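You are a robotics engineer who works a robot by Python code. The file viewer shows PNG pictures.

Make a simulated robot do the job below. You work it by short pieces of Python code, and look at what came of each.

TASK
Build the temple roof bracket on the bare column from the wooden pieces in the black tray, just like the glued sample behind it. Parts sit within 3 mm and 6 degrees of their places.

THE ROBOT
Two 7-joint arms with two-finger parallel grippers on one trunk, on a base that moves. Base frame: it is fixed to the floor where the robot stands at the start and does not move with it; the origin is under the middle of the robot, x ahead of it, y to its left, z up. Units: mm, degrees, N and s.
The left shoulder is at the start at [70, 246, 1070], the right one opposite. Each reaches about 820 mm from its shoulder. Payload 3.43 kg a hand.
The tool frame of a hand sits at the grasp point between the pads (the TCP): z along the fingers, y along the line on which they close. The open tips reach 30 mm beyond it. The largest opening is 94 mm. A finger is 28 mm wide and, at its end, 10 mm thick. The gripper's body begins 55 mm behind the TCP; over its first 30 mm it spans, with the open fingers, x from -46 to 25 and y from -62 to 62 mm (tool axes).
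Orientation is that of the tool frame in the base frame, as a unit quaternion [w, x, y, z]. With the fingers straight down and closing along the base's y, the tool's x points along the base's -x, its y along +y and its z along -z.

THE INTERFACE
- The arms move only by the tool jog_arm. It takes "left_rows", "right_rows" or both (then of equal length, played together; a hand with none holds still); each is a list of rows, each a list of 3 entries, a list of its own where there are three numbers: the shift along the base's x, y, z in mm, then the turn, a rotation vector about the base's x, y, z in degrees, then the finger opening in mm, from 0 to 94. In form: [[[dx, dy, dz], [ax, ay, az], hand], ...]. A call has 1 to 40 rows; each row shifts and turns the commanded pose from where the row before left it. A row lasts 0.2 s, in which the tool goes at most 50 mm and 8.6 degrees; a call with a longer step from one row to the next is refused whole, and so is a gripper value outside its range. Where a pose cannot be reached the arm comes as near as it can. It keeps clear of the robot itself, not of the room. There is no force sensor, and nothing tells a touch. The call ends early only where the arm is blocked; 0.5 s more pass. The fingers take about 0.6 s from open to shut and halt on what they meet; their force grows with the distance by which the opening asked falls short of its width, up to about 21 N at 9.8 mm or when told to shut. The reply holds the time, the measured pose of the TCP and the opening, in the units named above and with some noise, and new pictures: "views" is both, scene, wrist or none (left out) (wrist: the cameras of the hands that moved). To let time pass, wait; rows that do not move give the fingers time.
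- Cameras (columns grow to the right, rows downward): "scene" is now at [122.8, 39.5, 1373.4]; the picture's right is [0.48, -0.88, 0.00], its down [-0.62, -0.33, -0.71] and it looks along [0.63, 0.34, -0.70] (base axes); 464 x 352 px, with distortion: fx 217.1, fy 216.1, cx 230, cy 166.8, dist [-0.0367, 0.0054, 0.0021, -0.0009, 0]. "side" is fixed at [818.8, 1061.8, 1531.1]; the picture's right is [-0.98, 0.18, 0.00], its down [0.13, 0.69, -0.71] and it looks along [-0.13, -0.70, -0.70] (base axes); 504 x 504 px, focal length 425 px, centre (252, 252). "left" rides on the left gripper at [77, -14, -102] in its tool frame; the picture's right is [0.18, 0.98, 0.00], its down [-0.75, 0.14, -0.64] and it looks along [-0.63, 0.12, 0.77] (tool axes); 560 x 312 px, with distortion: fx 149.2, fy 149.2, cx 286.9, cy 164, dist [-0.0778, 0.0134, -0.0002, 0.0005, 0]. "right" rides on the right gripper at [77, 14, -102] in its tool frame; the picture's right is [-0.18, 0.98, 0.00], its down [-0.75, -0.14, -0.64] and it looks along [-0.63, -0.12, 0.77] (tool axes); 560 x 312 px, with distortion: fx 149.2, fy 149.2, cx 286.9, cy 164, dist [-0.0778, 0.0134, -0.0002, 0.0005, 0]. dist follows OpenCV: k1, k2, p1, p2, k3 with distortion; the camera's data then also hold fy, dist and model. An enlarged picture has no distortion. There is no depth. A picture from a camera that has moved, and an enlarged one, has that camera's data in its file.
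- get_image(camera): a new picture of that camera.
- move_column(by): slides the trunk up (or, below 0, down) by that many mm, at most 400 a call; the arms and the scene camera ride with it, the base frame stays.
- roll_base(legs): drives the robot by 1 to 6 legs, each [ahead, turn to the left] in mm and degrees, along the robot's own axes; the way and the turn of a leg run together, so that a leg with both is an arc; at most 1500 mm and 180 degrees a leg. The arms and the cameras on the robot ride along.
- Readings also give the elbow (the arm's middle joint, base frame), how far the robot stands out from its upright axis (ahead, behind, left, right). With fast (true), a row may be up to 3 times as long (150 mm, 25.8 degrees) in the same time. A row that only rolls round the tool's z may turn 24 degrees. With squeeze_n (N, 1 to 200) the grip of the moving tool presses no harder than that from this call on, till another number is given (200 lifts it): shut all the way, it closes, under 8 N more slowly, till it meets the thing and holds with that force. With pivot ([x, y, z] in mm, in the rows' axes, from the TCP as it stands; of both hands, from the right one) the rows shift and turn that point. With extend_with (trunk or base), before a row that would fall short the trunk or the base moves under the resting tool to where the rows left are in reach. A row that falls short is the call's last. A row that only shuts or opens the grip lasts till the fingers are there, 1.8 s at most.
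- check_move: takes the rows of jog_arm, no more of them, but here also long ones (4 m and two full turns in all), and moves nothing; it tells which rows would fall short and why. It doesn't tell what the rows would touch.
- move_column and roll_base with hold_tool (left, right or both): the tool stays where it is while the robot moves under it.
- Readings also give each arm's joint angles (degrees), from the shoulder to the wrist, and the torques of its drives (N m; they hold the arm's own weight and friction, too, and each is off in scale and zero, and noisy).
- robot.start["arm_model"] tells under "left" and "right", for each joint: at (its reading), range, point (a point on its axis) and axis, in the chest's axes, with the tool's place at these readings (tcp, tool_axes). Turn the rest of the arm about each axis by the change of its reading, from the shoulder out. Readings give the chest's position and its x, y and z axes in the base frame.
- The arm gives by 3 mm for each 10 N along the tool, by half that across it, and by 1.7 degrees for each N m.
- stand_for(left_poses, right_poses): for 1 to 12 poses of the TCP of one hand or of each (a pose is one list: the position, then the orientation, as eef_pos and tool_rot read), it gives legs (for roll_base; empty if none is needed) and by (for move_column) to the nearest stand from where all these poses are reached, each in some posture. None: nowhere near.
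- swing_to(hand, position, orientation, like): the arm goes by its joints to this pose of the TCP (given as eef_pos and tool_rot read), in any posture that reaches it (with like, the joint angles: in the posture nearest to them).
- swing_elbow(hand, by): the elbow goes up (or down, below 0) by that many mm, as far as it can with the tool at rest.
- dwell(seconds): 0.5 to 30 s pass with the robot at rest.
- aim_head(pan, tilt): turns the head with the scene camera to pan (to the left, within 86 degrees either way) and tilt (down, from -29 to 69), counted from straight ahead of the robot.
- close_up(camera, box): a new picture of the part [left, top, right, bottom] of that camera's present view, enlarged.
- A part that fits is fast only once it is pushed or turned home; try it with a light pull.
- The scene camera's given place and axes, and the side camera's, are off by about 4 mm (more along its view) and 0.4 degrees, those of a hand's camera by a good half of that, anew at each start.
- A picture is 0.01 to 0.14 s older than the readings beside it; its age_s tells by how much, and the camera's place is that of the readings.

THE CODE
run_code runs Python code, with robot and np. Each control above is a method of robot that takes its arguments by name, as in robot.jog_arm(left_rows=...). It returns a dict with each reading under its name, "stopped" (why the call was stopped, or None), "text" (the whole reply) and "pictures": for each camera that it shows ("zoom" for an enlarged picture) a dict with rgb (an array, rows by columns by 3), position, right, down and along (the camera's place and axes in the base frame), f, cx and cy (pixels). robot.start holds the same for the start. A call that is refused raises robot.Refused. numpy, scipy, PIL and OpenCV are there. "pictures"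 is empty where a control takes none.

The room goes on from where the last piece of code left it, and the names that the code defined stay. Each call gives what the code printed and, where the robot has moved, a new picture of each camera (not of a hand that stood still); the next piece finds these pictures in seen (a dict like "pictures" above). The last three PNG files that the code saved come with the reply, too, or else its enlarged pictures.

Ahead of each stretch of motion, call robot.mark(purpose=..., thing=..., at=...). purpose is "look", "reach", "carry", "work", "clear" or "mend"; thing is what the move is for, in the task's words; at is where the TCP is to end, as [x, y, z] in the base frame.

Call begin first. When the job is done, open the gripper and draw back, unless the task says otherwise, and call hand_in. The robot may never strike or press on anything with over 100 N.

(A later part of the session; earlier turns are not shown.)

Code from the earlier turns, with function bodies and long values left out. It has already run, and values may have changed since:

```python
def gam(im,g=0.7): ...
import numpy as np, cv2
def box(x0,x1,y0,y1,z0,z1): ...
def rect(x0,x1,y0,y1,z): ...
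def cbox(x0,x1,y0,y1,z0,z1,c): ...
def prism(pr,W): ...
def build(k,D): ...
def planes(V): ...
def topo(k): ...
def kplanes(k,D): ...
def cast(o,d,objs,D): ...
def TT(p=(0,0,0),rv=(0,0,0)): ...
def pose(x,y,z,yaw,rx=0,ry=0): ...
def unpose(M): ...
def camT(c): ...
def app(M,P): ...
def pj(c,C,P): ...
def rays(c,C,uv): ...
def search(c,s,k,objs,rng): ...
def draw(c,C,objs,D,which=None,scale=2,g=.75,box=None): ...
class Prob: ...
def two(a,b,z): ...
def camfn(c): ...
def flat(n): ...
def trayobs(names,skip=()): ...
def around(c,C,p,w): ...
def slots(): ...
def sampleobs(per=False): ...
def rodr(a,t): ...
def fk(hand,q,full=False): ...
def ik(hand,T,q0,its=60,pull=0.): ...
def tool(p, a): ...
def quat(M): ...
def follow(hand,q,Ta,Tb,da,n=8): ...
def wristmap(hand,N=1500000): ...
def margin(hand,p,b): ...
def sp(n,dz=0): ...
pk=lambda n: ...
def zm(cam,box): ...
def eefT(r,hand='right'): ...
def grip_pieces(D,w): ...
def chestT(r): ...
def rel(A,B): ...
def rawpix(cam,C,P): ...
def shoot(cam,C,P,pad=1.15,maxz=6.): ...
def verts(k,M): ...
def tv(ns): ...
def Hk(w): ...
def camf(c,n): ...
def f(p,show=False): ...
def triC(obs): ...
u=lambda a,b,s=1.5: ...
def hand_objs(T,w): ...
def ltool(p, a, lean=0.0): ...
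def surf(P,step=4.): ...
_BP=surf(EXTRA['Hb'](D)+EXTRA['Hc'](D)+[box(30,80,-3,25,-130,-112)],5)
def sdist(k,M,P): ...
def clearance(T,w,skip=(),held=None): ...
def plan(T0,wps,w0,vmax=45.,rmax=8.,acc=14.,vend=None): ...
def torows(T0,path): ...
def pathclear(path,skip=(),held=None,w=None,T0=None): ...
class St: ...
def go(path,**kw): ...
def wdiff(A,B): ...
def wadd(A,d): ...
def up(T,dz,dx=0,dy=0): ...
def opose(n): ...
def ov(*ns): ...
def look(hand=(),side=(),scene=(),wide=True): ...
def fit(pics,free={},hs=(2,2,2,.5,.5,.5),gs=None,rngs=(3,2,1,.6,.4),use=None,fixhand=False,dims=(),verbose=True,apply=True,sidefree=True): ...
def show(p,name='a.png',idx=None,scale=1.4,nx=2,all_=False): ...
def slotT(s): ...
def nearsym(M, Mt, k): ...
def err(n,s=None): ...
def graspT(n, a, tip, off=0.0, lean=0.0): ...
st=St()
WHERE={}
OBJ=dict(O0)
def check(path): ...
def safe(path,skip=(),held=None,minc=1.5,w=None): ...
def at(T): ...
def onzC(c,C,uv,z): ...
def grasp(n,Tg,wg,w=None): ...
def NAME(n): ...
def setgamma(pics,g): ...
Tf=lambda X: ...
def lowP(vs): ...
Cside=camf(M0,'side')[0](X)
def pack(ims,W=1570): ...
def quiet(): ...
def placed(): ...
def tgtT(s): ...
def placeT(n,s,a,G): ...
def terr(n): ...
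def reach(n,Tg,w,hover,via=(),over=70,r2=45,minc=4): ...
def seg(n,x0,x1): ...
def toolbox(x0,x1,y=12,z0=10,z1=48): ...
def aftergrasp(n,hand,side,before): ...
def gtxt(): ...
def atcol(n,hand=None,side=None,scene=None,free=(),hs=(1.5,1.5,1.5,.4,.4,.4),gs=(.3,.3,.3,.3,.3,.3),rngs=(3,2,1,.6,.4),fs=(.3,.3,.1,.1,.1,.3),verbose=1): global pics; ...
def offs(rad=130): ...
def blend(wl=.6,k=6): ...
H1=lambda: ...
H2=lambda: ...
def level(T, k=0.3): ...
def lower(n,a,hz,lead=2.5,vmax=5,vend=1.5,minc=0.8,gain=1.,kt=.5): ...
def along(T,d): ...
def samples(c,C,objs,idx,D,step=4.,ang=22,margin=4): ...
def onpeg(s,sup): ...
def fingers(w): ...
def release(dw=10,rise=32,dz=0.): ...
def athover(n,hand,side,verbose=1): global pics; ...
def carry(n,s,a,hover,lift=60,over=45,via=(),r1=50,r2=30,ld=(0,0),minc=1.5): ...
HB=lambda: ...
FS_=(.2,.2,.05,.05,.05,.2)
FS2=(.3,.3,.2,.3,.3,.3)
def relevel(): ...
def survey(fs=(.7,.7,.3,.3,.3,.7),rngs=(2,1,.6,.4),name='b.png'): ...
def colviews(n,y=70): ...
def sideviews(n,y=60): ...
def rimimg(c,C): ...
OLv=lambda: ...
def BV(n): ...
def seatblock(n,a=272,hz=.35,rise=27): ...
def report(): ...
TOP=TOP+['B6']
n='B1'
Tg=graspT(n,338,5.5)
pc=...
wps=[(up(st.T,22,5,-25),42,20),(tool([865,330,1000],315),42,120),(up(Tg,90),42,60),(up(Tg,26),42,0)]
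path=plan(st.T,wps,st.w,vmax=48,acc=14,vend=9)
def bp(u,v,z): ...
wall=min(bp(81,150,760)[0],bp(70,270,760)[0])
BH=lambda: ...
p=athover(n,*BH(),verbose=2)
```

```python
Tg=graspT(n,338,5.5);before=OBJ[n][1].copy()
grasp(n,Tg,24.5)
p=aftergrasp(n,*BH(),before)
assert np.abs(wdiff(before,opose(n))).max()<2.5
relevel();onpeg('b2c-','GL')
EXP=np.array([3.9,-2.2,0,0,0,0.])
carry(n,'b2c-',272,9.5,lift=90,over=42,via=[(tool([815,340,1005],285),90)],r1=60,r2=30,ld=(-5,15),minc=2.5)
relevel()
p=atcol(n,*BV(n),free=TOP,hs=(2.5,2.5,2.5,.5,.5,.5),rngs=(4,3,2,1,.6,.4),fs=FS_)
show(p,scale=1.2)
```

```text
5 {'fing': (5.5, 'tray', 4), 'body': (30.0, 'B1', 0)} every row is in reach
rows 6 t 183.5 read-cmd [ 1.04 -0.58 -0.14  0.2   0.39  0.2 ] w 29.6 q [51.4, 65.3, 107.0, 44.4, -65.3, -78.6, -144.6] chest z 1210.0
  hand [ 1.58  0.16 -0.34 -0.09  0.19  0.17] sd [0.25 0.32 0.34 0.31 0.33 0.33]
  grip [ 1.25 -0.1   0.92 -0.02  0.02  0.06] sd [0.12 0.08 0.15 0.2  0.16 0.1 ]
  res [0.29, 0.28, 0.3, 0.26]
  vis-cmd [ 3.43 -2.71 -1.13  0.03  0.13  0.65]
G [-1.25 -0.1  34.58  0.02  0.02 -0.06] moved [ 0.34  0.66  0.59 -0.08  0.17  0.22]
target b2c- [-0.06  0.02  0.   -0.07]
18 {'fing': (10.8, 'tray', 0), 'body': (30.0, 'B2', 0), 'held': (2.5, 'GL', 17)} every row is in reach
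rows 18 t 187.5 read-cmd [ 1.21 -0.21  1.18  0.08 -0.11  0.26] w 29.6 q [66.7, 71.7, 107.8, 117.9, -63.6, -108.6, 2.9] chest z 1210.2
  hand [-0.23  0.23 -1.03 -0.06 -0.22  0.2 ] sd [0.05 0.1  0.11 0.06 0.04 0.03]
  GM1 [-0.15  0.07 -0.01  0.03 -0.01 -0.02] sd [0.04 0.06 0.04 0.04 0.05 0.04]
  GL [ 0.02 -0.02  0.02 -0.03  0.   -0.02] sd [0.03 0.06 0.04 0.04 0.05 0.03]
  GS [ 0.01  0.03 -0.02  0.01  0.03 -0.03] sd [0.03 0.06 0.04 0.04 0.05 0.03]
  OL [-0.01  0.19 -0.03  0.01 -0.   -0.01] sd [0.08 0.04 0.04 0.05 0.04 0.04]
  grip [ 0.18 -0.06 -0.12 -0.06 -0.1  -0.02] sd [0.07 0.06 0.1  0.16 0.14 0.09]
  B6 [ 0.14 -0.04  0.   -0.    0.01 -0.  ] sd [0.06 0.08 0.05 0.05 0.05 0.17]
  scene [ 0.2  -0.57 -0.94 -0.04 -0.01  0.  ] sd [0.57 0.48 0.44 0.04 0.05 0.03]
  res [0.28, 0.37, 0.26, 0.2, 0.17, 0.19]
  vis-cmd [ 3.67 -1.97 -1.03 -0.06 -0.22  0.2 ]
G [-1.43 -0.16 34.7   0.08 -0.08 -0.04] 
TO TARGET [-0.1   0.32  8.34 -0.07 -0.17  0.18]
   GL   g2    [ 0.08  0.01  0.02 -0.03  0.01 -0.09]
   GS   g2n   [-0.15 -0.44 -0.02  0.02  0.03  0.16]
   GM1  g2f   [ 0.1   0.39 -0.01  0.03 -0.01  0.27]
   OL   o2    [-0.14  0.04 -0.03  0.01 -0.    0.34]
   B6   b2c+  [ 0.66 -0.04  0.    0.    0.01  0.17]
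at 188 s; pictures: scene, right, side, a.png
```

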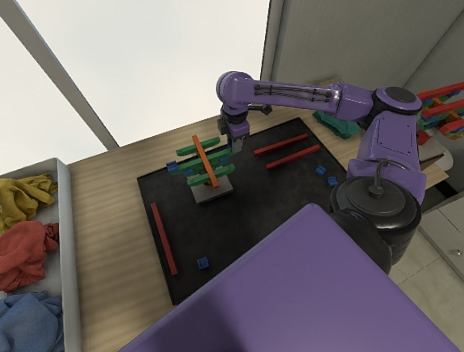

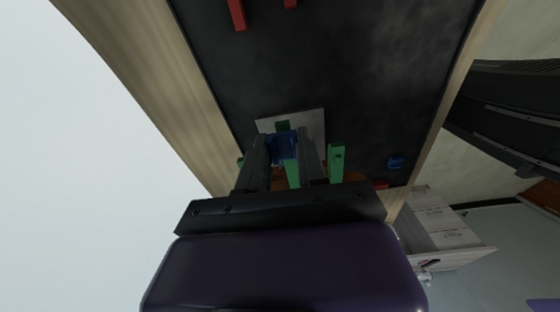

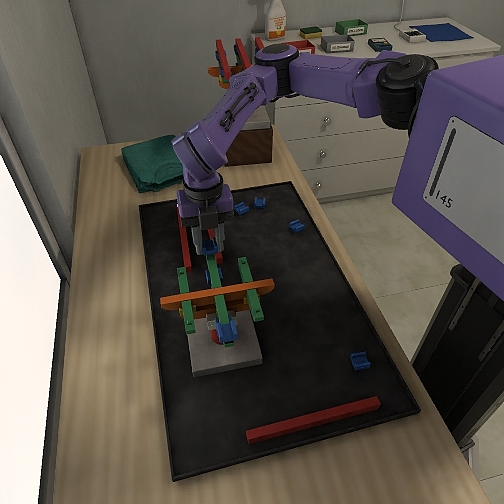

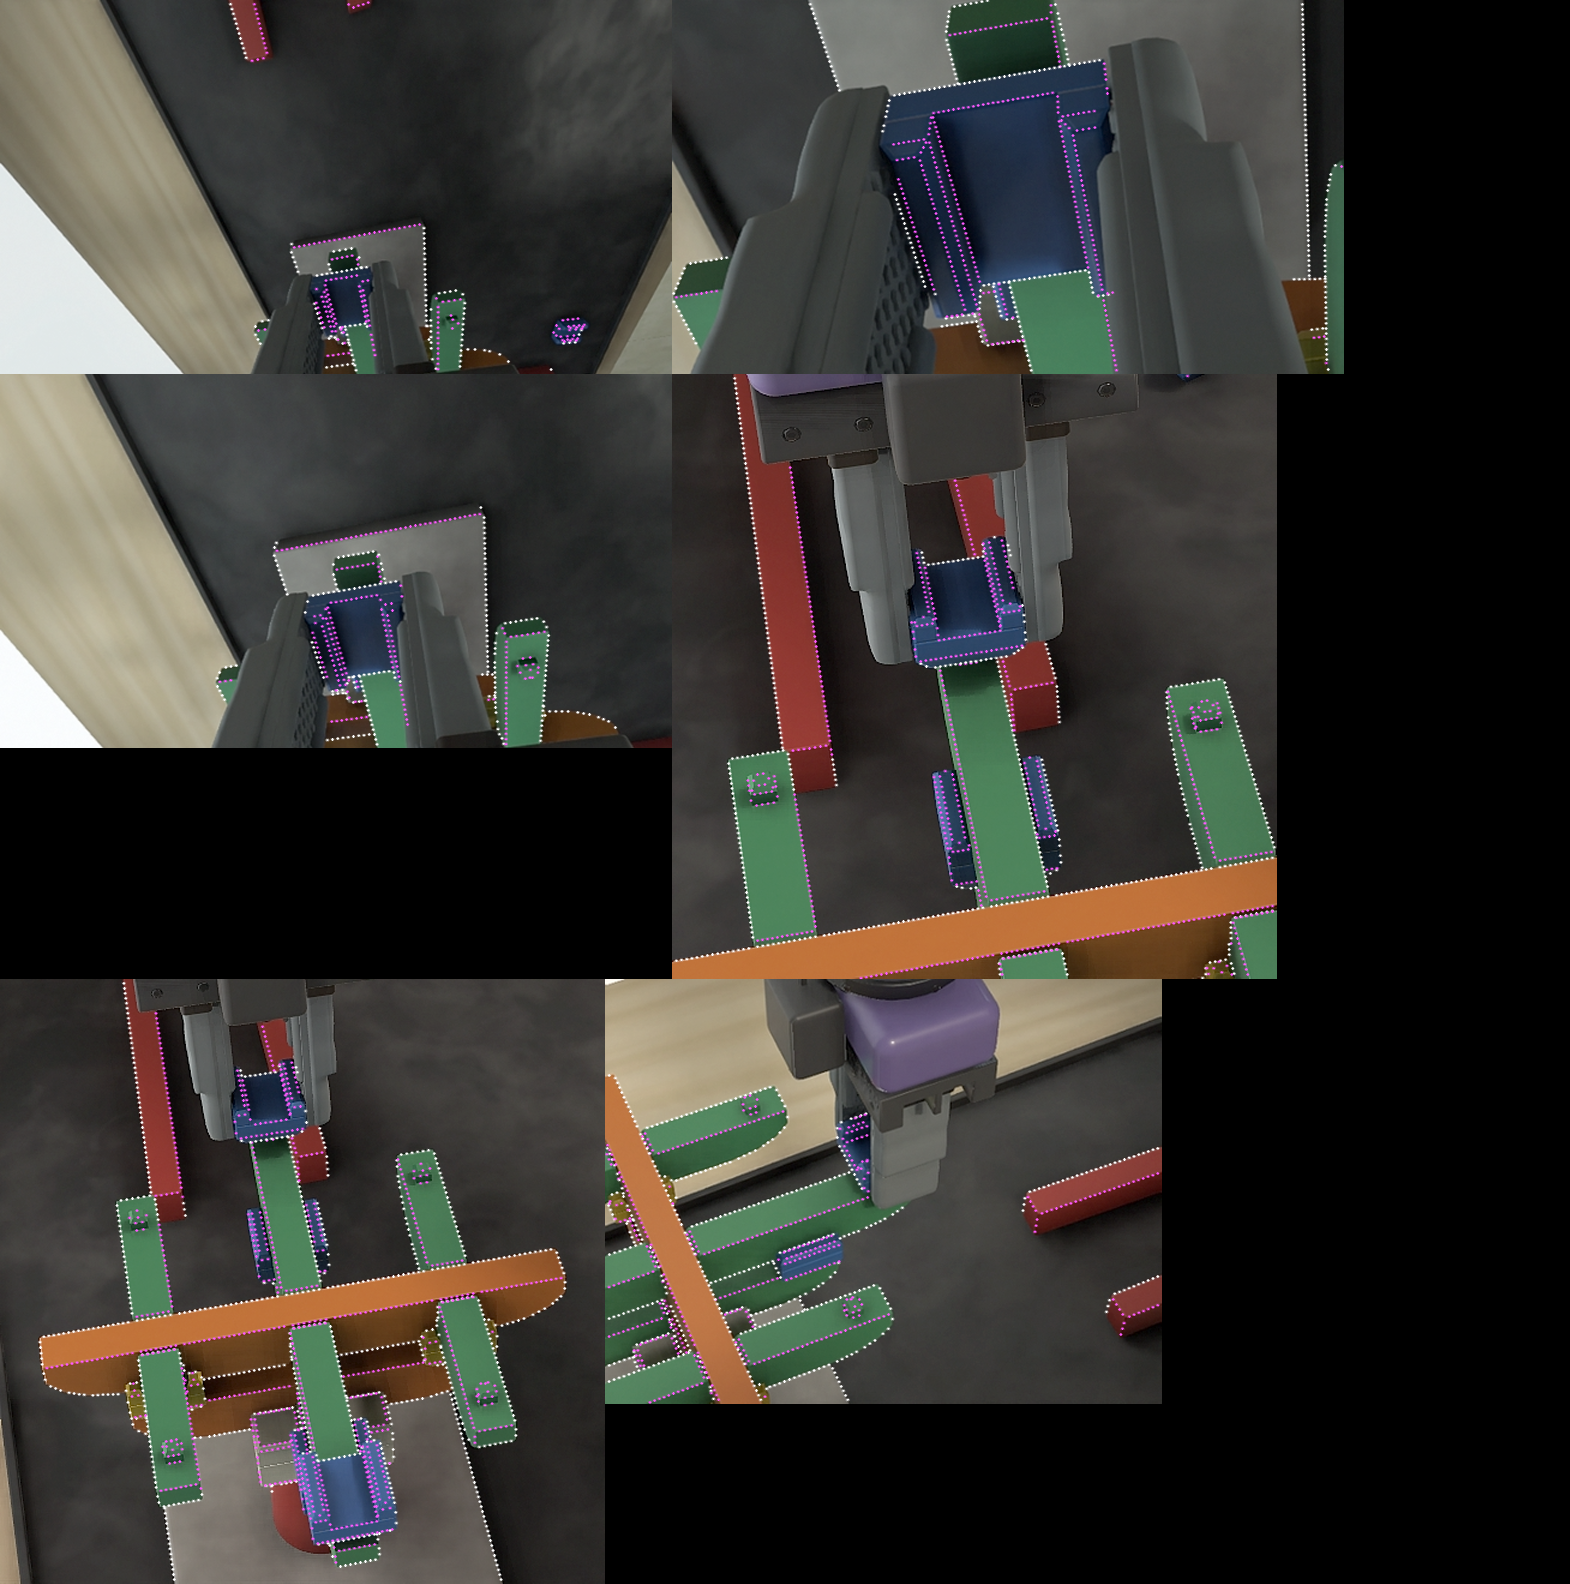

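```python
def halfblock(n,sup,a=272,gain=.5):
    relevel();onpeg(WHERE[n],sup);print(terr(n))
    lower(n,a,3,gain=gain)
    return atcol(n,*BV(n),free=TOP,hs=(1,1,1,.3,.3,.3),gs=(.1,)*6,rngs=(2,1,.6,.4),fs=FS2,verbose=0)
p=halfblock(n,'GL')
show(p,idx=[2,3],scale=1.2)
```

```text
target b2c- [-0.07  0.01  0.   -0.09]
[-0.09  0.34  8.34 -0.07 -0.17  0.2 ]
{'fing': (7.7, 'GL', 3), 'body': (30.0, 'B2', 0), 'held': (-2.7, 'GL', 3)}
rows 4 t 188.5 read-cmd [ 1.41 -0.12  0.82  0.05 -0.2   0.2 ] w 29.6 q [66.3, 71.6, 107.5, 117.7, -64.4, -107.8, 2.4] chest z 1210.2
G [-1.4  -0.15 34.65  0.08 -0.08 -0.05] 
TO TARGET [-0.05  0.    3.82 -0.09 -0.23  0.13]
   GL   g2    [ 0.06 -0.04 -0.03 -0.03  0.05 -0.13]
   GS   g2n   [-0.23 -0.48 -0.06  0.02  0.27  0.15]
   GM1  g2f   [ 0.14  0.41 -0.03  0.09 -0.11  0.28]
   OL   o2    [-0.1  -0.01 -0.11  0.07 -0.02  0.35]
   B6   b2c+  [ 0.66 -0.05  0.01 -0.02  0.09  0.16]
at 188 s; pictures: scene, right, side, a.png
```

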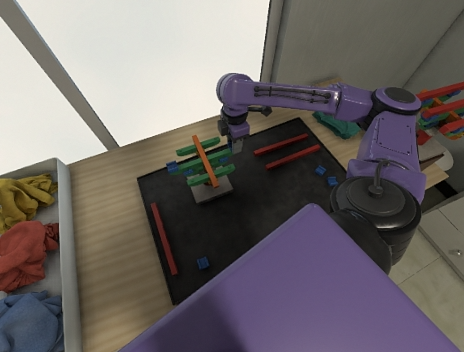

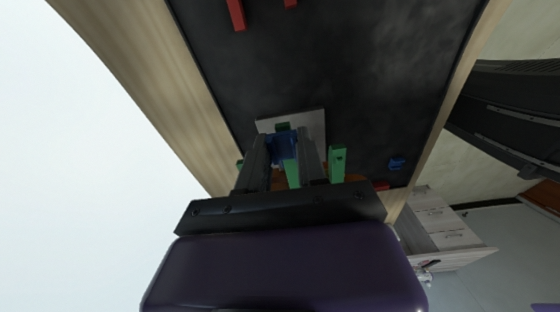

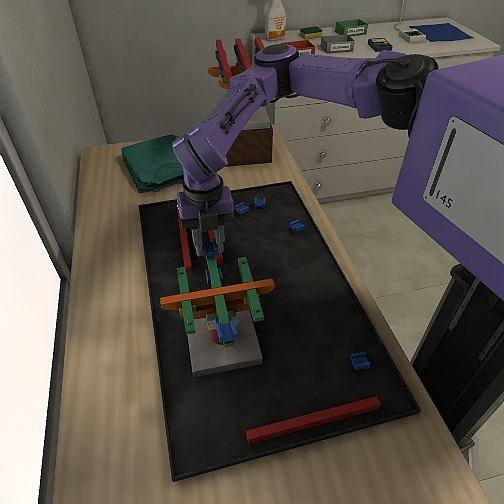

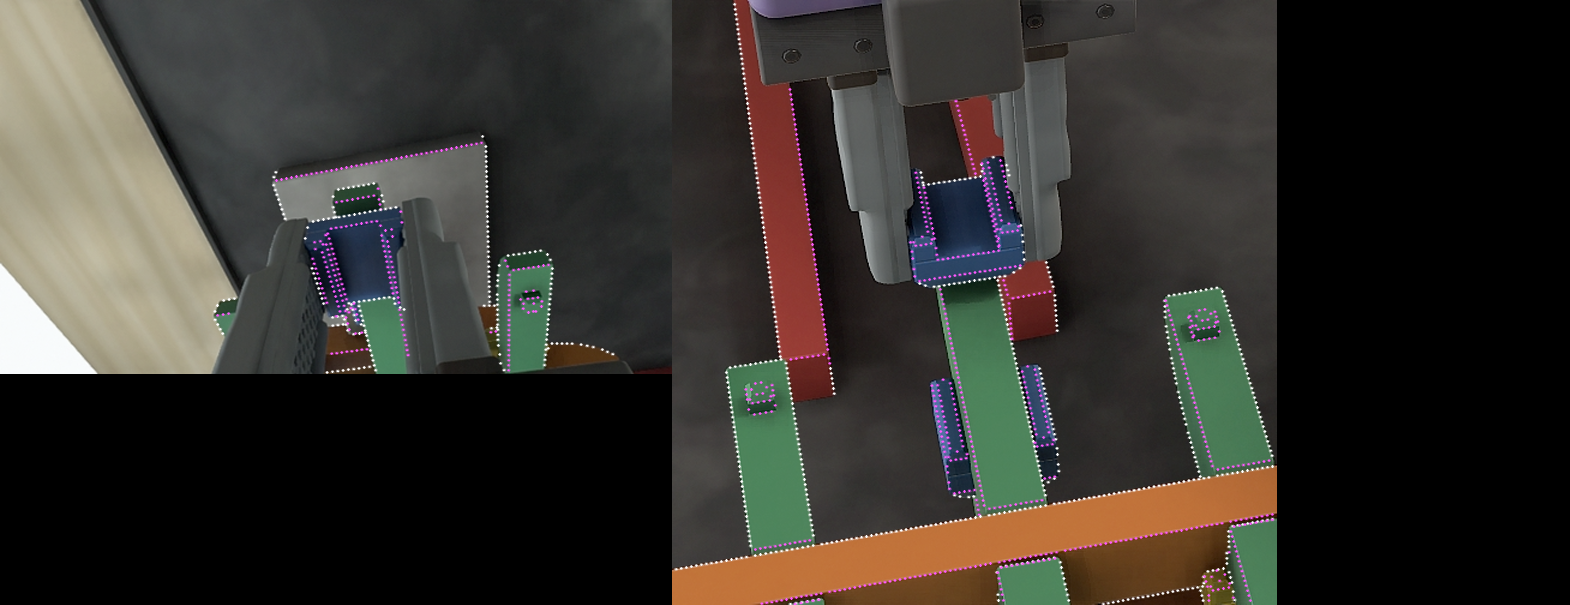

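```python
p=seatblock(n)
show(p,idx=[2,3],scale=1.2)
```

```text
{'fing': (6.7, 'GL', 1), 'body': (30.0, 'B2', 0), 'held': (-2.7, 'GL', 0)}
rows 3 t 189.3 read-cmd [ 1.36 -0.31  2.29  0.04 -0.25  0.41] w 29.6 q [66.0, 71.5, 107.2, 117.5, -65.0, -107.2, 2.1] chest z 1210.2
G [-1.4  -0.15 34.67  0.08 -0.08 -0.04] 
TO TARGET [ 0.22  0.12  0.11 -0.14 -0.19  0.14]
   GL   g2    [ 0.04 -0.11 -0.11 -0.02  0.04 -0.13]
   GS   g2n   [-0.22 -0.46 -0.06  0.03  0.25  0.16]
   GM1  g2f   [ 0.15  0.42 -0.    0.1  -0.13  0.28]
   OL   o2    [-0.11 -0.06 -0.13  0.02  0.01  0.33]
   B6   b2c+  [ 0.65 -0.06  0.02 -0.02  0.09  0.16]
{'fing': (4.8, 'B1', 0), 'body': (30.0, 'B1', 0)}
rows 5 t 191.0 read-cmd [ 1.26 -1.01  2.19  0.19  0.08 -0.07] w 39.7 q [70.1, 72.0, 107.4, 117.9, -59.4, -111.4, 4.5] chest z 1210.2
   GL   g2    [ 0.06  0.01  0.02 -0.03  0.05 -0.11]
   GS   g2n   [-0.19 -0.48 -0.08  0.04  0.15  0.16]
   GM1  g2f   [ 0.18  0.48  0.09  0.08 -0.22  0.28]
   OL   o2    [-0.12 -0.   -0.07  0.03  0.02  0.32]
   B6   b2c+  [ 0.63 -0.06  0.04 -0.03  0.15  0.14]
   B1   b2c-  [0.16 0.27 0.   0.   0.22 0.07]
at 191 s; pictures: scene, right, side, a.png
```

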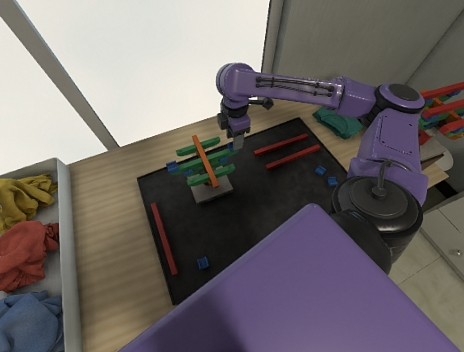

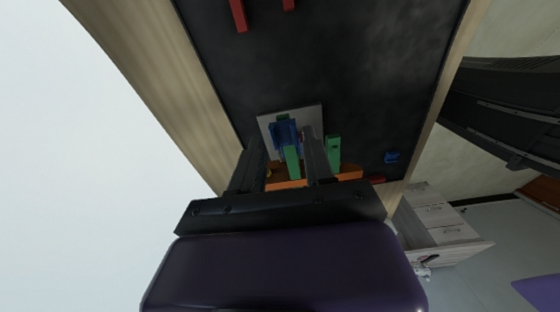

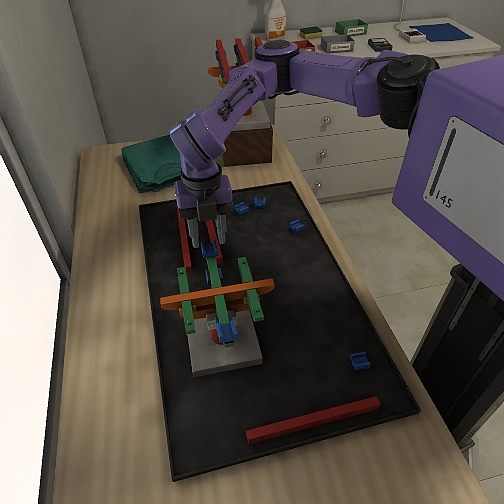

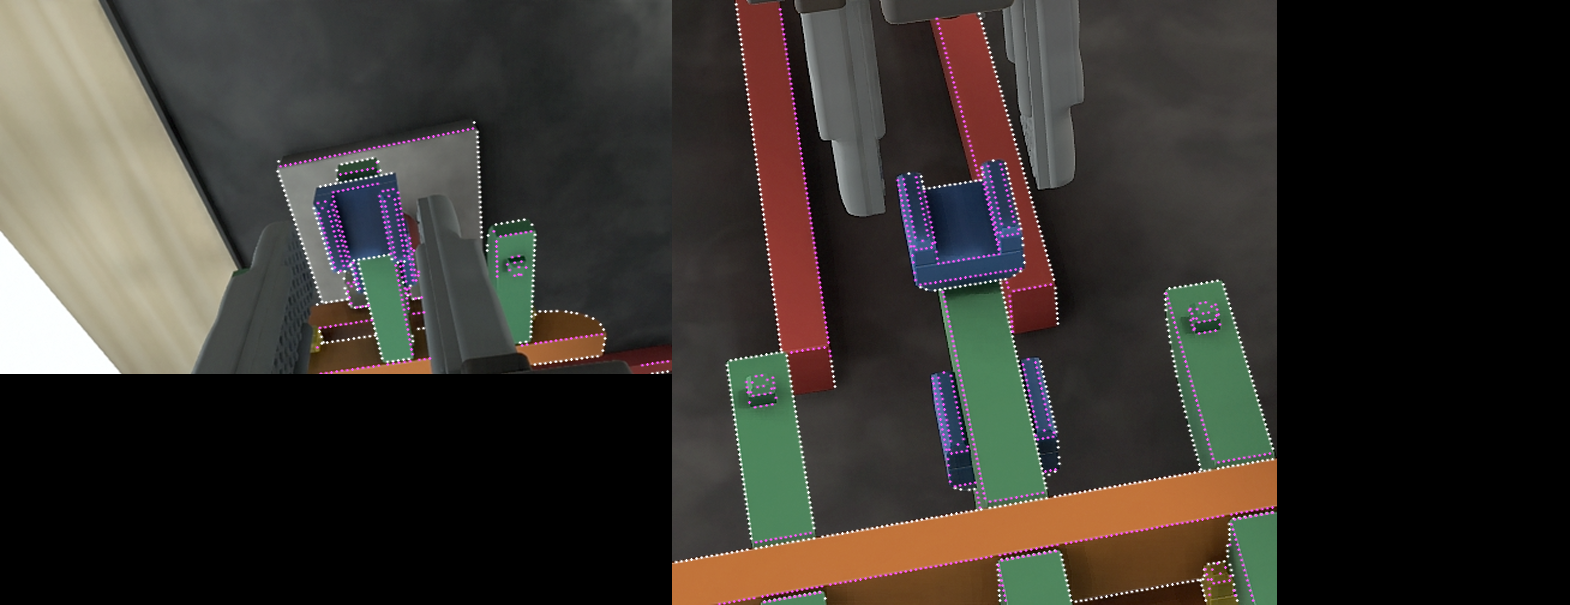

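```python
relevel();TOP=TOP+['B1']
n='B2'
Tg=graspT(n,205,5.5)
wps=[(up(st.T,18,-3,-30),42,20),(tool([745,270,975],235),42,100),(up(Tg,85),42,55),(up(Tg,24),42,0)]
path=plan(st.T,wps,st.w,vmax=48,acc=14,vend=9)
print([clearance(M,w)['fing'][0] for M,w in path])
safe(path,minc=5)
robot.mark(purpose='reach',thing=NAME(n),at=at(Tg))
go(path)
p=athover(n,*BH(),verbose=2)
print(unpose(OBJ[n][1]))
show(p,idx=[0,1,3],scale=1.2)
```

```text
[14.0, 23.4, 30.0, 30.0, 30.0, 30.0, 30.0, 30.0, 30.0, 30.0, 30.0, 30.0, 26.4, 14.2, 10.6]
15 {'fing': (10.6, 'B2', 14), 'body': (30.0, 'B1', 0)} every row is in reach
rows 15 t 194.5 read-cmd [ 1.13 -0.4   2.5  -0.11 -0.05  0.29] w 41.9 q [59.2, 110.5, 77.9, 107.9, -77.7, -55.9, 1.8] chest z 1206.9
  hand [-0.29 -0.77 -0.42 -0.03  0.43  0.23] sd [0.09 0.15 0.13 0.19 0.13 0.1 ]
  B2 [-0.15 -0.06  0.   -0.   -0.   -0.18] sd [0.07 0.1  0.02 0.02 0.02 0.12]
  v 0 right B2:98/0.31 B3:141/0.32 B4:23/0.60
  v 1 right B2:407/0.85
  v 2 right B2:249/0.48 B3:40/0.37
  v 3 side R2:164/0.26 B1:132/0.50 B2:86/0.23 B3:122/0.32
  vis-cmd [ 3.75 -3.18 -0.48  0.11  0.31  0.12]
[ 676.863  135.133  763.343 -155.278    0.002    0.001]
at 194 s; pictures: scene, right, side, a.png
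```

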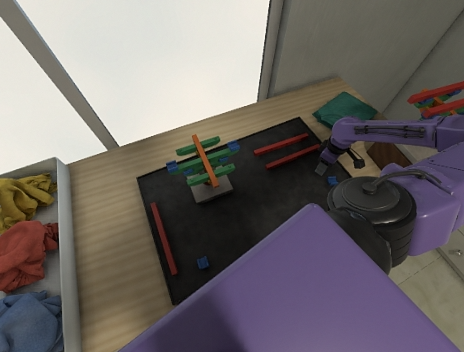

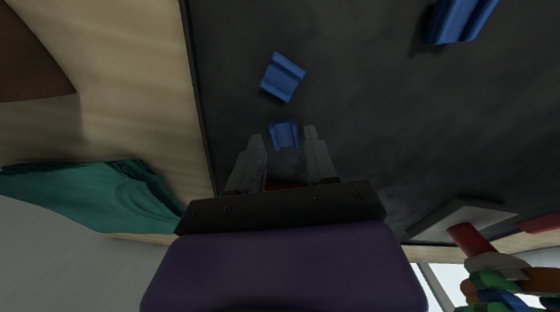

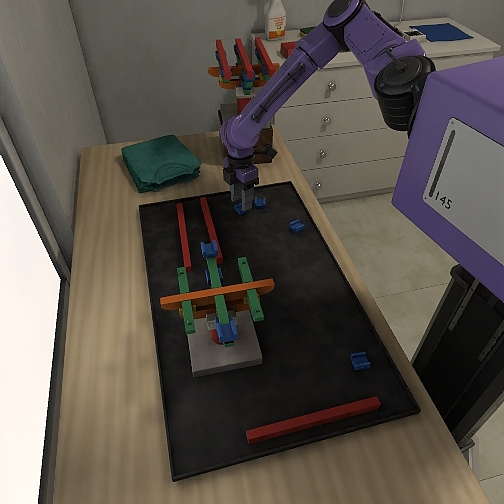

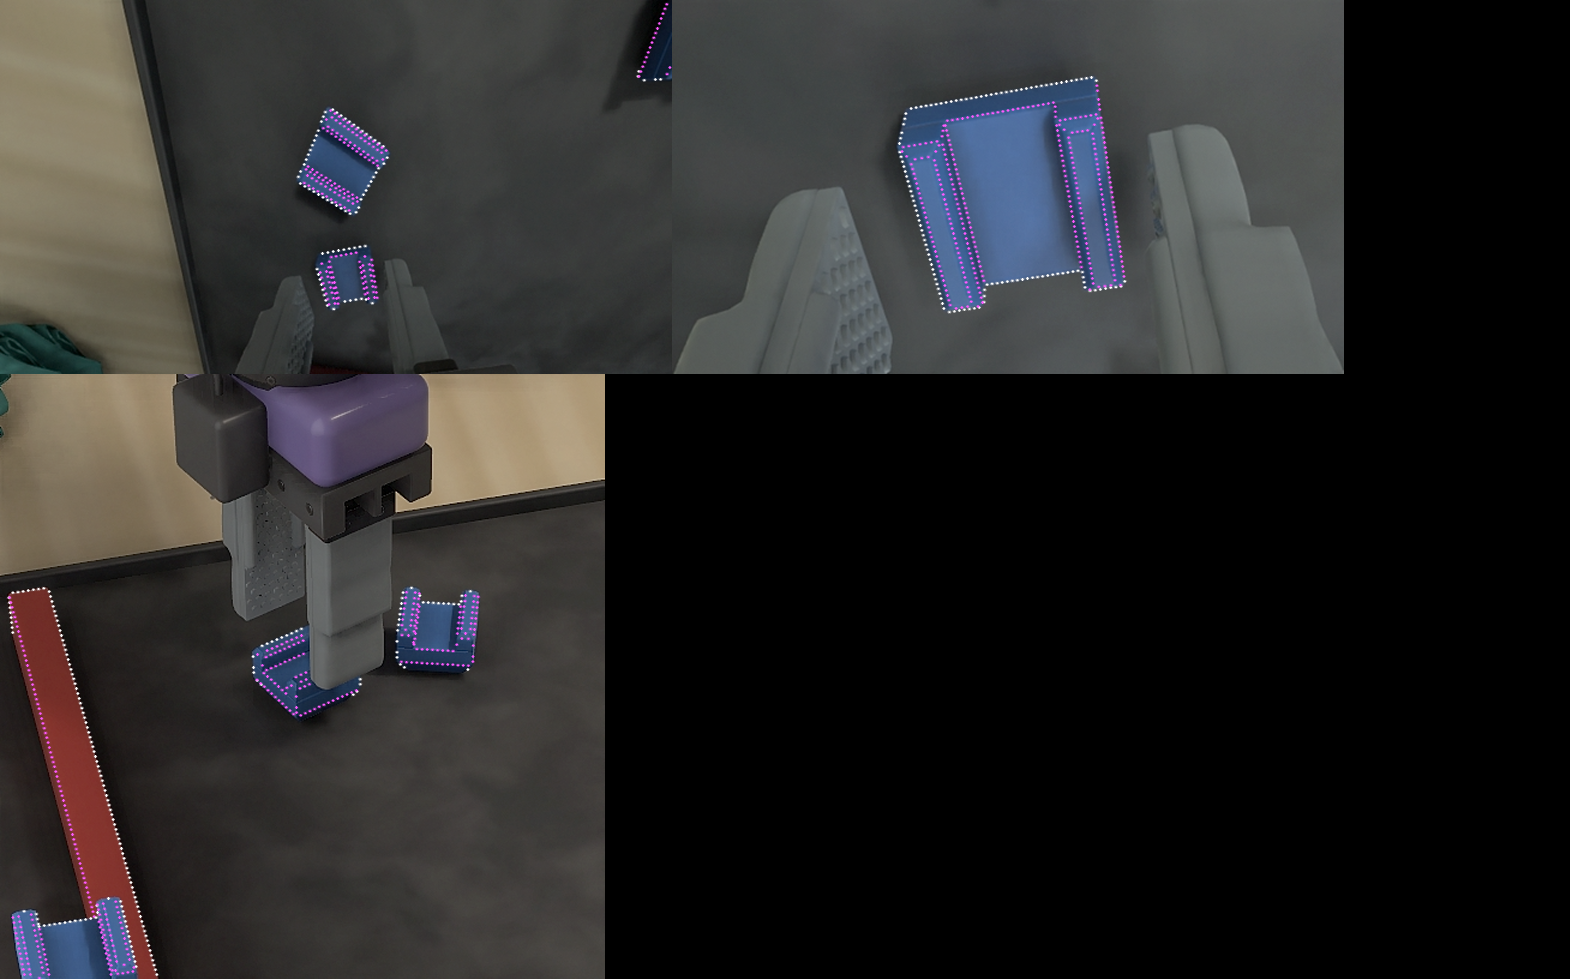

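```python
Tg=graspT(n,205,5.5);before=OBJ[n][1].copy()
grasp(n,Tg,24.5)
p=aftergrasp(n,*BH(),before)
assert np.abs(wdiff(before,opose(n))).max()<2.5
relevel();onpeg('b2f-','GM1')
EXP=np.array([4.1,-2.0,-.6,0,-.15,0.1])
carry(n,'b2f-',272,9.5,lift=80,over=45,via=[(tool([822,340,1005],255),90)],r1=55,r2=30,ld=(10,15),minc=2.3)
relevel()
p=atcol(n,*BV(n),free=TOP,hs=(2.5,2.5,2.5,.5,.5,.5),rngs=(4,3,2,1,.6,.4),fs=FS_)
show(p,idx=[1,2,3,5],scale=1.2)
```

```text
5 {'fing': (5.5, 'tray', 4), 'body': (30.0, 'B1', 0)} every row is in reach
rows 6 t 196.2 read-cmd [ 1.89 -1.82  2.08  0.1  -0.16  0.11] w 29.8 q [58.9, 107.5, 74.7, 105.1, -79.5, -50.8, 1.1] chest z 1206.9
  hand [-0.16 -0.47  0.34 -0.36  0.3   0.2 ] sd [0.11 0.16 0.22 0.34 0.24 0.17]
  grip [-1.15  0.34  0.21  0.82  0.96 -0.31] sd [0.11 0.08 0.14 0.22 0.18 0.11]
  res [0.53, 0.8, 0.76, 0.26]
  vis-cmd [ 3.59 -3.66 -0.14 -0.25  0.61  0.32]
G [-1.15 -0.34 35.29  0.82 -0.96  0.31] moved [ 0.84 -0.52  0.54 -0.71 -0.92 -0.11]
target b2f- [0.47 0.48 0.   0.28]
18 {'fing': (11.6, 'tray', 0), 'body': (30.0, 'B1', 0), 'held': (4.0, 'GM1', 17)} every row is in reach
rows 18 t 200.2 read-cmd [ 1.66 -0.54  2.05  0.16 -0.17  0.13] w 29.8 q [71.0, 56.6, 106.4, 100.6, -61.4, -114.3, 2.4] chest z 1211.1
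  hand [ 0.26  0.09  0.77  0.11 -0.09 -0.01] sd [0.04 0.07 0.08 0.04 0.04 0.03]
  GM1 [-0.09 -0.06  0.05 -0.01 -0.01  0.  ] sd [0.03 0.05 0.04 0.05 0.05 0.03]
  GL [-0.03 -0.01  0.01  0.    0.04  0.01] sd [0.03 0.06 0.04 0.04 0.05 0.03]
  GS [ 0.05  0.03 -0.02  0.01  0.02 -0.02] sd [0.04 0.08 0.04 0.04 0.05 0.05]
  OL [ 0.03 -0.01 -0.03 -0.01  0.01 -0.  ] sd [0.05 0.04 0.03 0.05 0.03 0.03]
  B1 [ 0.05 -0.02  0.02 -0.01  0.01  0.01] sd [0.03 0.05 0.04 0.05 0.05 0.11]
  grip [ 0.37 -0.06  0.44 -0.61 -0.78  0.26] sd [0.06 0.06 0.08 0.16 0.14 0.09]
  B6 [ 0.05 -0.01  0.   -0.    0.    0.01] sd [0.06 0.08 0.05 0.05 0.05 0.17]
  scene [ 0.16 -0.68 -0.85 -0.05  0.    0.01] sd [0.72 0.71 0.5  0.06 0.06 0.03]
  res [0.26, 0.42, 0.3, 0.24, 0.18, 0.19]
  vis-cmd [ 4.36 -1.91  0.17  0.11 -0.24  0.09]
G [-0.77 -0.26 34.86  0.21 -0.18  0.06] 
TO TARGET [-0.1   0.03 10.72 -0.25  1.11  0.24]
   GL   g2    [ 0.03 -0.    0.01  0.    0.04 -0.1 ]
   GS   g2n   [-0.14 -0.45 -0.02  0.01  0.01  0.14]
   GM1  g2f   [ 0.09  0.42  0.05 -0.01 -0.01  0.28]
   OL   o2    [-0.09 -0.01 -0.03 -0.    0.01  0.32]
   B6   b2c+  [ 0.68 -0.08  0.   -0.    0.    0.16]
   B1   b2c-  [ 0.21  0.25  0.02 -0.01  0.02  0.08]
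at 200 s; pictures: scene, right, side, a.png
```

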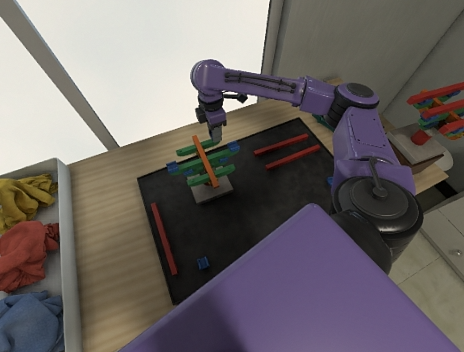

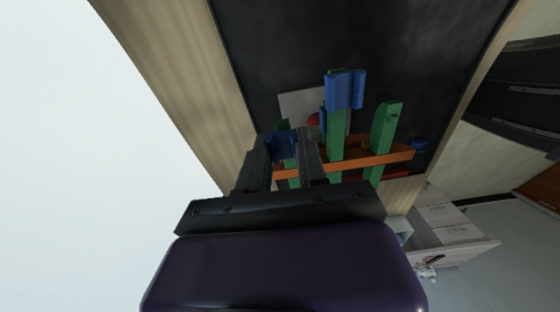

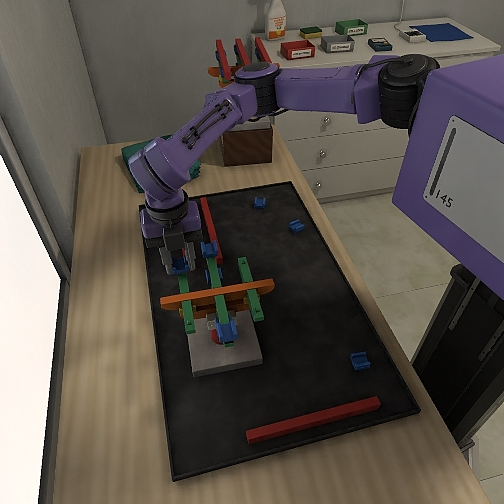

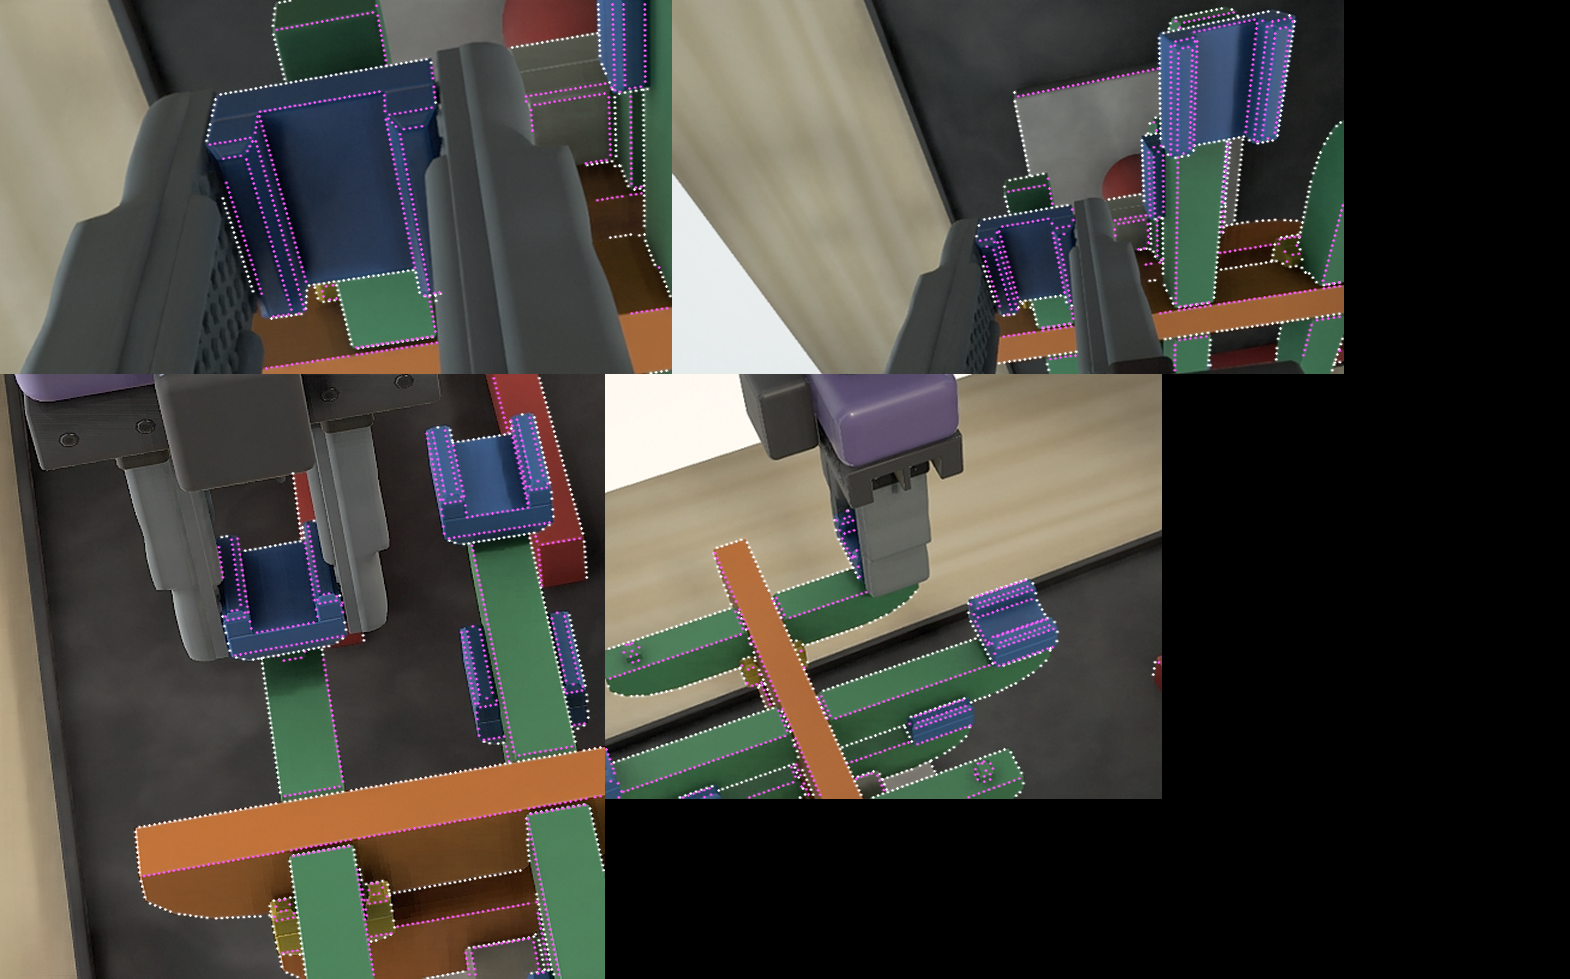

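```python
def halfblock(n,sup,a=272,gain=.5,kt=.6):
    relevel();onpeg(WHERE[n],sup);print(terr(n))
    lower(n,a,3,gain=gain,kt=kt)
    return atcol(n,*BV(n),free=TOP,hs=(1,1,1,.3,.3,.3),gs=(.1,)*6,rngs=(2,1,.6,.4),fs=FS2,verbose=0)
p=halfblock(n,'GM1',kt=.75)
show(p,idx=[2,3],scale=1.2)
```

```text
target b2f- [0.38 0.42 0.   0.28]
[-0.01  0.09 10.72 -0.25  1.11  0.23]
{'fing': (7.7, 'GM1', 4), 'body': (30.0, 'B1', 0), 'held': (-2.7, 'GM1', 4)}
rows 5 t 201.5 read-cmd [ 1.25 -1.36  1.97  0.2   0.09  0.41] w 29.8 q [70.0, 57.2, 106.3, 101.2, -63.4, -112.2, 1.3] chest z 1211.1
G [-0.7  -0.24 34.76  0.17 -0.11  0.02] 
TO TARGET [-0.79 -0.65  2.99 -0.09  0.46  0.28]
   GL   g2    [-0.09  0.01  0.04 -0.04  0.35 -0.1 ]
   GS   g2n   [-0.22 -0.47 -0.07  0.04  0.22  0.14]
   GM1  g2f   [ 0.09  0.3   0.06  0.01 -0.2  -0.22]
   OL   o2    [-0.1  -0.03 -0.02 -0.03 -0.01  0.32]
   B6   b2c+  [ 0.65 -0.06  0.04 -0.02  0.08  0.13]
   B1   b2c-  [ 0.11  0.32  0.14 -0.14  0.27  0.09]
at 202 s; pictures: scene, right, side, a.png
```

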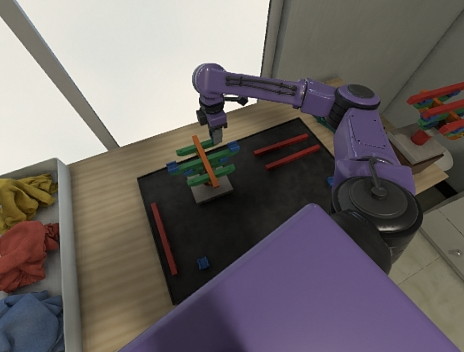

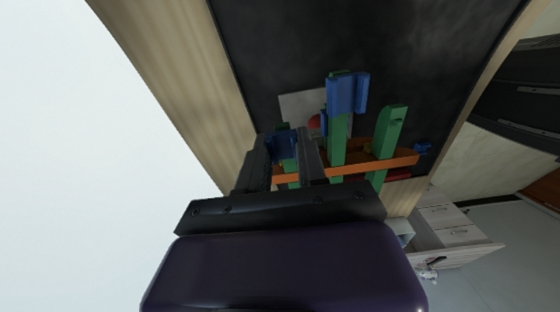

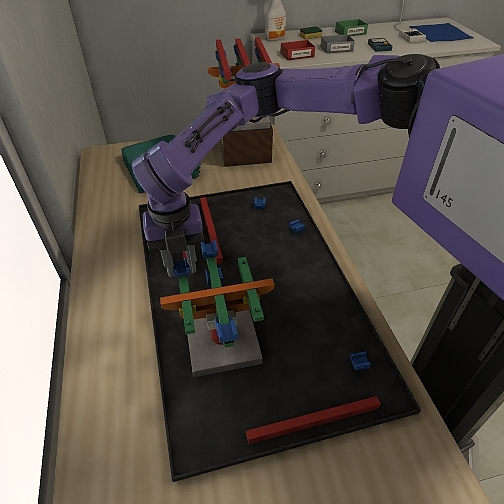

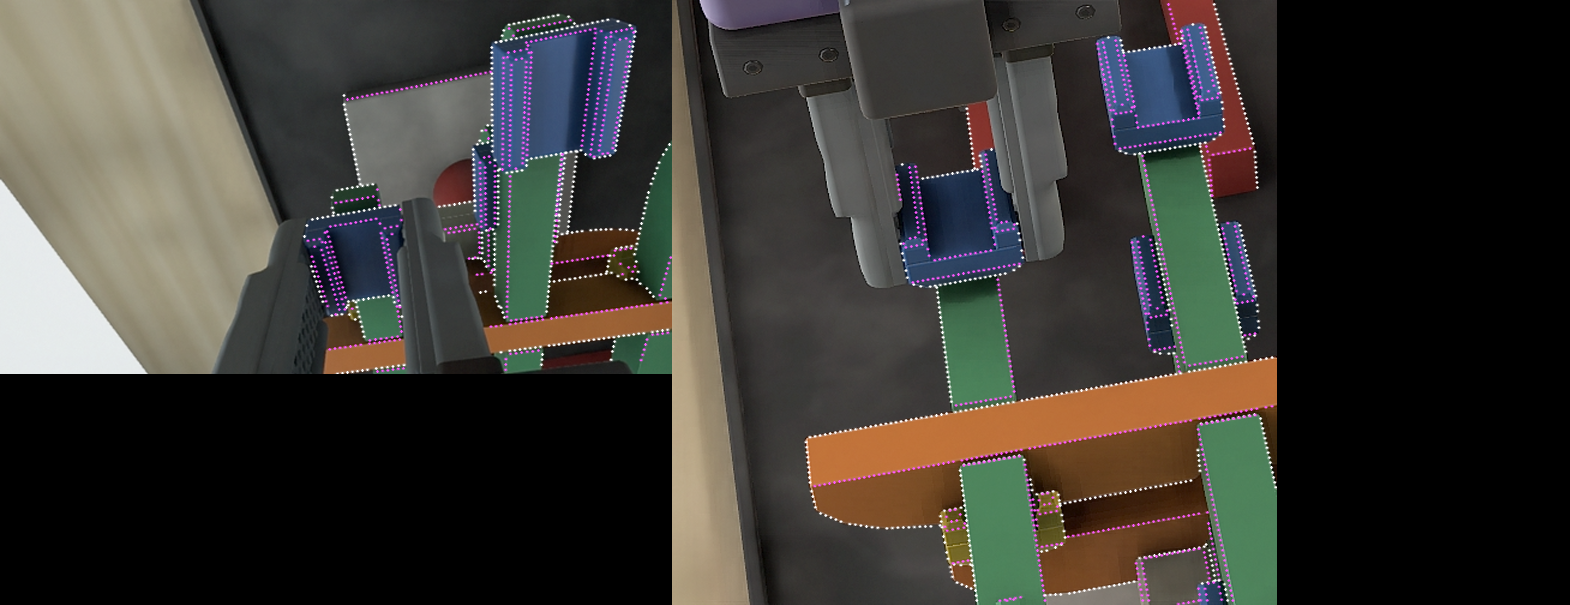

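```python
relevel();onpeg('b2f-','GM1')
p=seatblock(n)
show(p,idx=[2,3],scale=1.2)
```

```text
target b2f- [-0.14  0.3   0.   -0.22]
{'fing': (6.4, 'GM1', 1), 'body': (30.0, 'B1', 0), 'held': (-2.2, 'GM1', 0)}
rows 3 t 202.3 read-cmd [ 1.21 -1.36  2.72  0.26  0.1   0.08] w 29.8 q [69.8, 57.1, 106.1, 101.0, -63.8, -111.8, 1.6] chest z 1211.1
G [-0.67 -0.24 34.76  0.11 -0.05  0.01] 
TO TARGET [ 0.21 -0.47  0.44 -0.14  0.59  0.3 ]
   GL   g2    [-0.09  0.01  0.03 -0.01  0.37 -0.1 ]
   GS   g2n   [-0.24 -0.47 -0.03 -0.01  0.25  0.13]
   GM1  g2f   [ 0.08  0.25  0.07 -0.09 -0.22 -0.13]
   OL   o2    [-0.11  0.02  0.02 -0.03 -0.03  0.33]
   B6   b2c+  [ 0.66 -0.04  0.07 -0.03  0.1   0.11]
   B1   b2c-  [ 0.12  0.28  0.09 -0.16  0.23  0.1 ]
{'fing': (4.7, 'B2', 1), 'body': (30.0, 'B1', 0)}
rows 5 t 204.0 read-cmd [ 0.51 -0.06  2.12  0.02 -0.31  0.08] w 39.5 q [73.7, 57.6, 105.4, 102.1, -60.0, -114.9, 3.9] chest z 1211.1
   GL   g2    [-0.01  0.1   0.09  0.01  0.2  -0.1 ]
   GS   g2n   [-0.23 -0.36  0.14  0.07  0.32  0.11]
   GM1  g2f   [ 0.12  0.24  0.16  0.22 -0.3  -0.12]
   OL   o2    [-0.11 -0.03  0.04 -0.04  0.05  0.27]
   B6   b2c+  [ 0.64  0.01  0.18 -0.07  0.16  0.1 ]
   B1   b2c-  [ 0.12  0.4   0.18 -0.15  0.32  0.1 ]
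   B2   b2f-  [ 0.12 -0.26 -0.22  0.28  0.05  0.1 ]
at 204 s; pictures: scene, right, side, a.png
```

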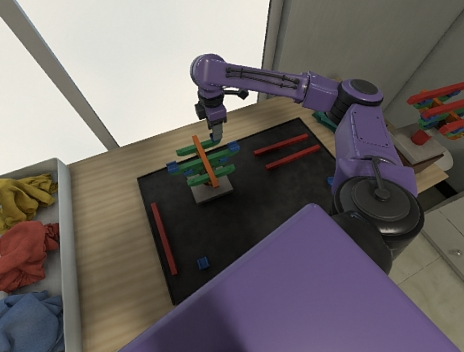

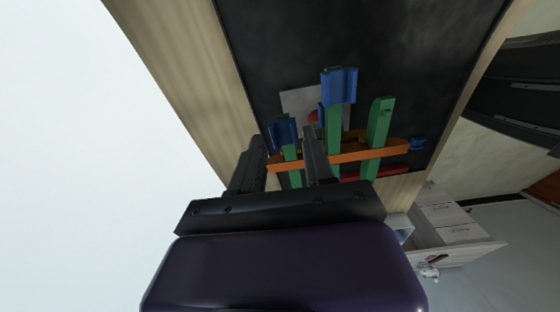

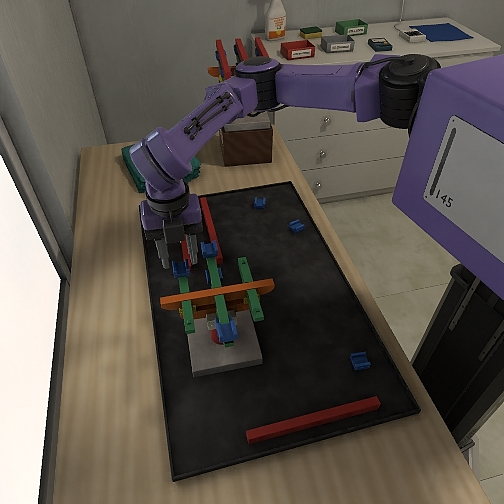

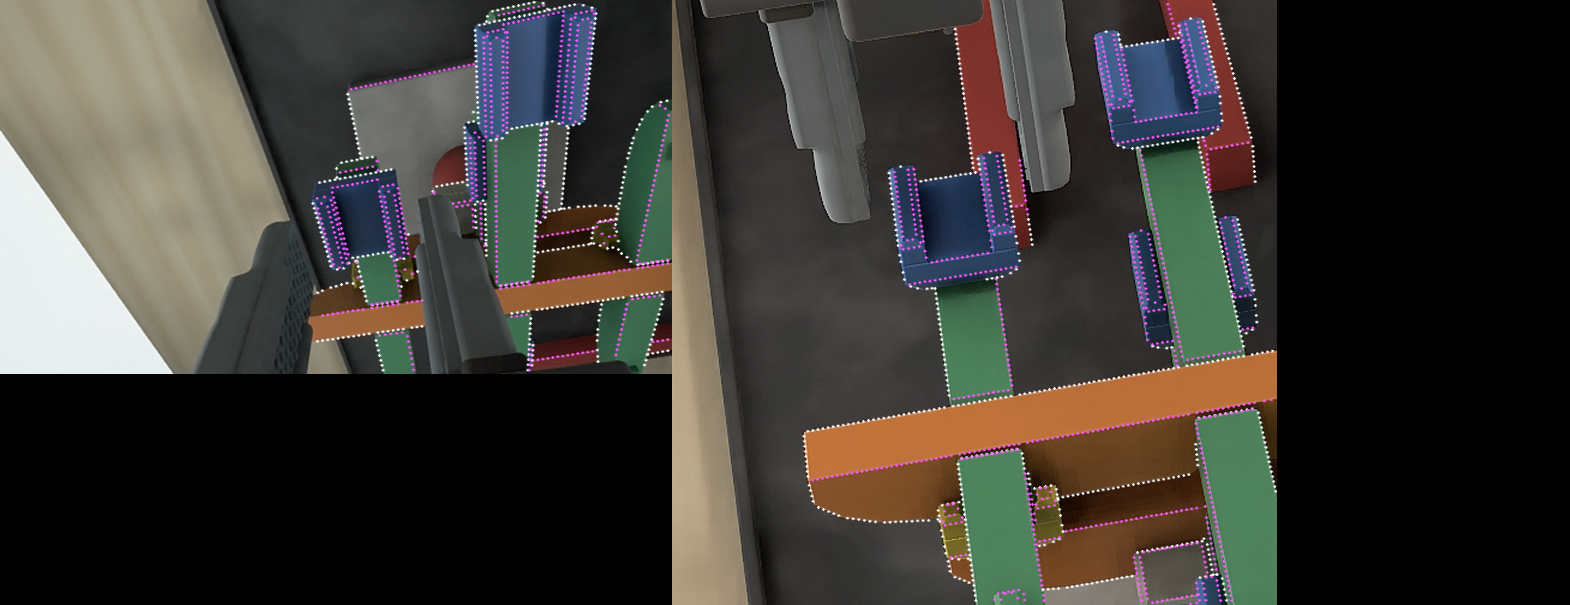

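```python
relevel();TOP=TOP+['B2']
n='B3'
Tg=graspT(n,254,5.5)
wps=[(up(st.T,22,-8,-30),42,22),(tool([745,280,975],265),42,100),(up(Tg,85),42,55),(up(Tg,24),42,0)]
path=plan(st.T,wps,st.w,vmax=48,acc=14,vend=9)
print([clearance(M,w)['fing'][0] for M,w in path])
safe(path,minc=5)
robot.mark(purpose='reach',thing=NAME(n),at=at(Tg))
go(path)
p=athover(n,*BH(),verbose=2)
print(unpose(OBJ[n][1]))
show(p,idx=[0,1,3],scale=1.2)
```

```text
[13.6, 23.9, 27.7, 26.6, 30.0, 30.0, 30.0, 30.0, 30.0, 30.0, 30.0, 30.0, 30.0, 24.6, 13.9, 10.6]
16 {'fing': (10.6, 'B3', 15), 'body': (30.0, 'B1', 0)} every row is in reach
rows 16 t 207.5 read-cmd [ 1.49 -0.71 -0.42  0.16 -0.16  0.43] w 41.9 q [67.1, 119.9, 67.6, 111.9, -80.4, -54.4, -53.7] chest z 1208.7
  hand [-0.83 -0.04 -1.24 -0.1   0.27  0.18] sd [0.11 0.19 0.15 0.15 0.09 0.08]
  B3 [ 0.02 -0.03  0.    0.   -0.   -0.05] sd [0.08 0.13 0.02 0.02 0.02 0.11]
  v 0 right R1:6/0.49 R2:39/0.16 B3:87/0.24 B4:27/0.39
  v 1 right B3:429/0.36
  v 2 right B3:252/0.39 B4:8/0.51
  v 3 side R2:6/0.22 B3:125/0.20 B4:129/0.44
  vis-cmd [ 3.18 -2.21 -1.52 -0.29  0.    0.2 ]
[621.237 118.313 763.344  74.1    -0.001  -0.001]
at 208 s; pictures: scene, right, side, a.png
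```

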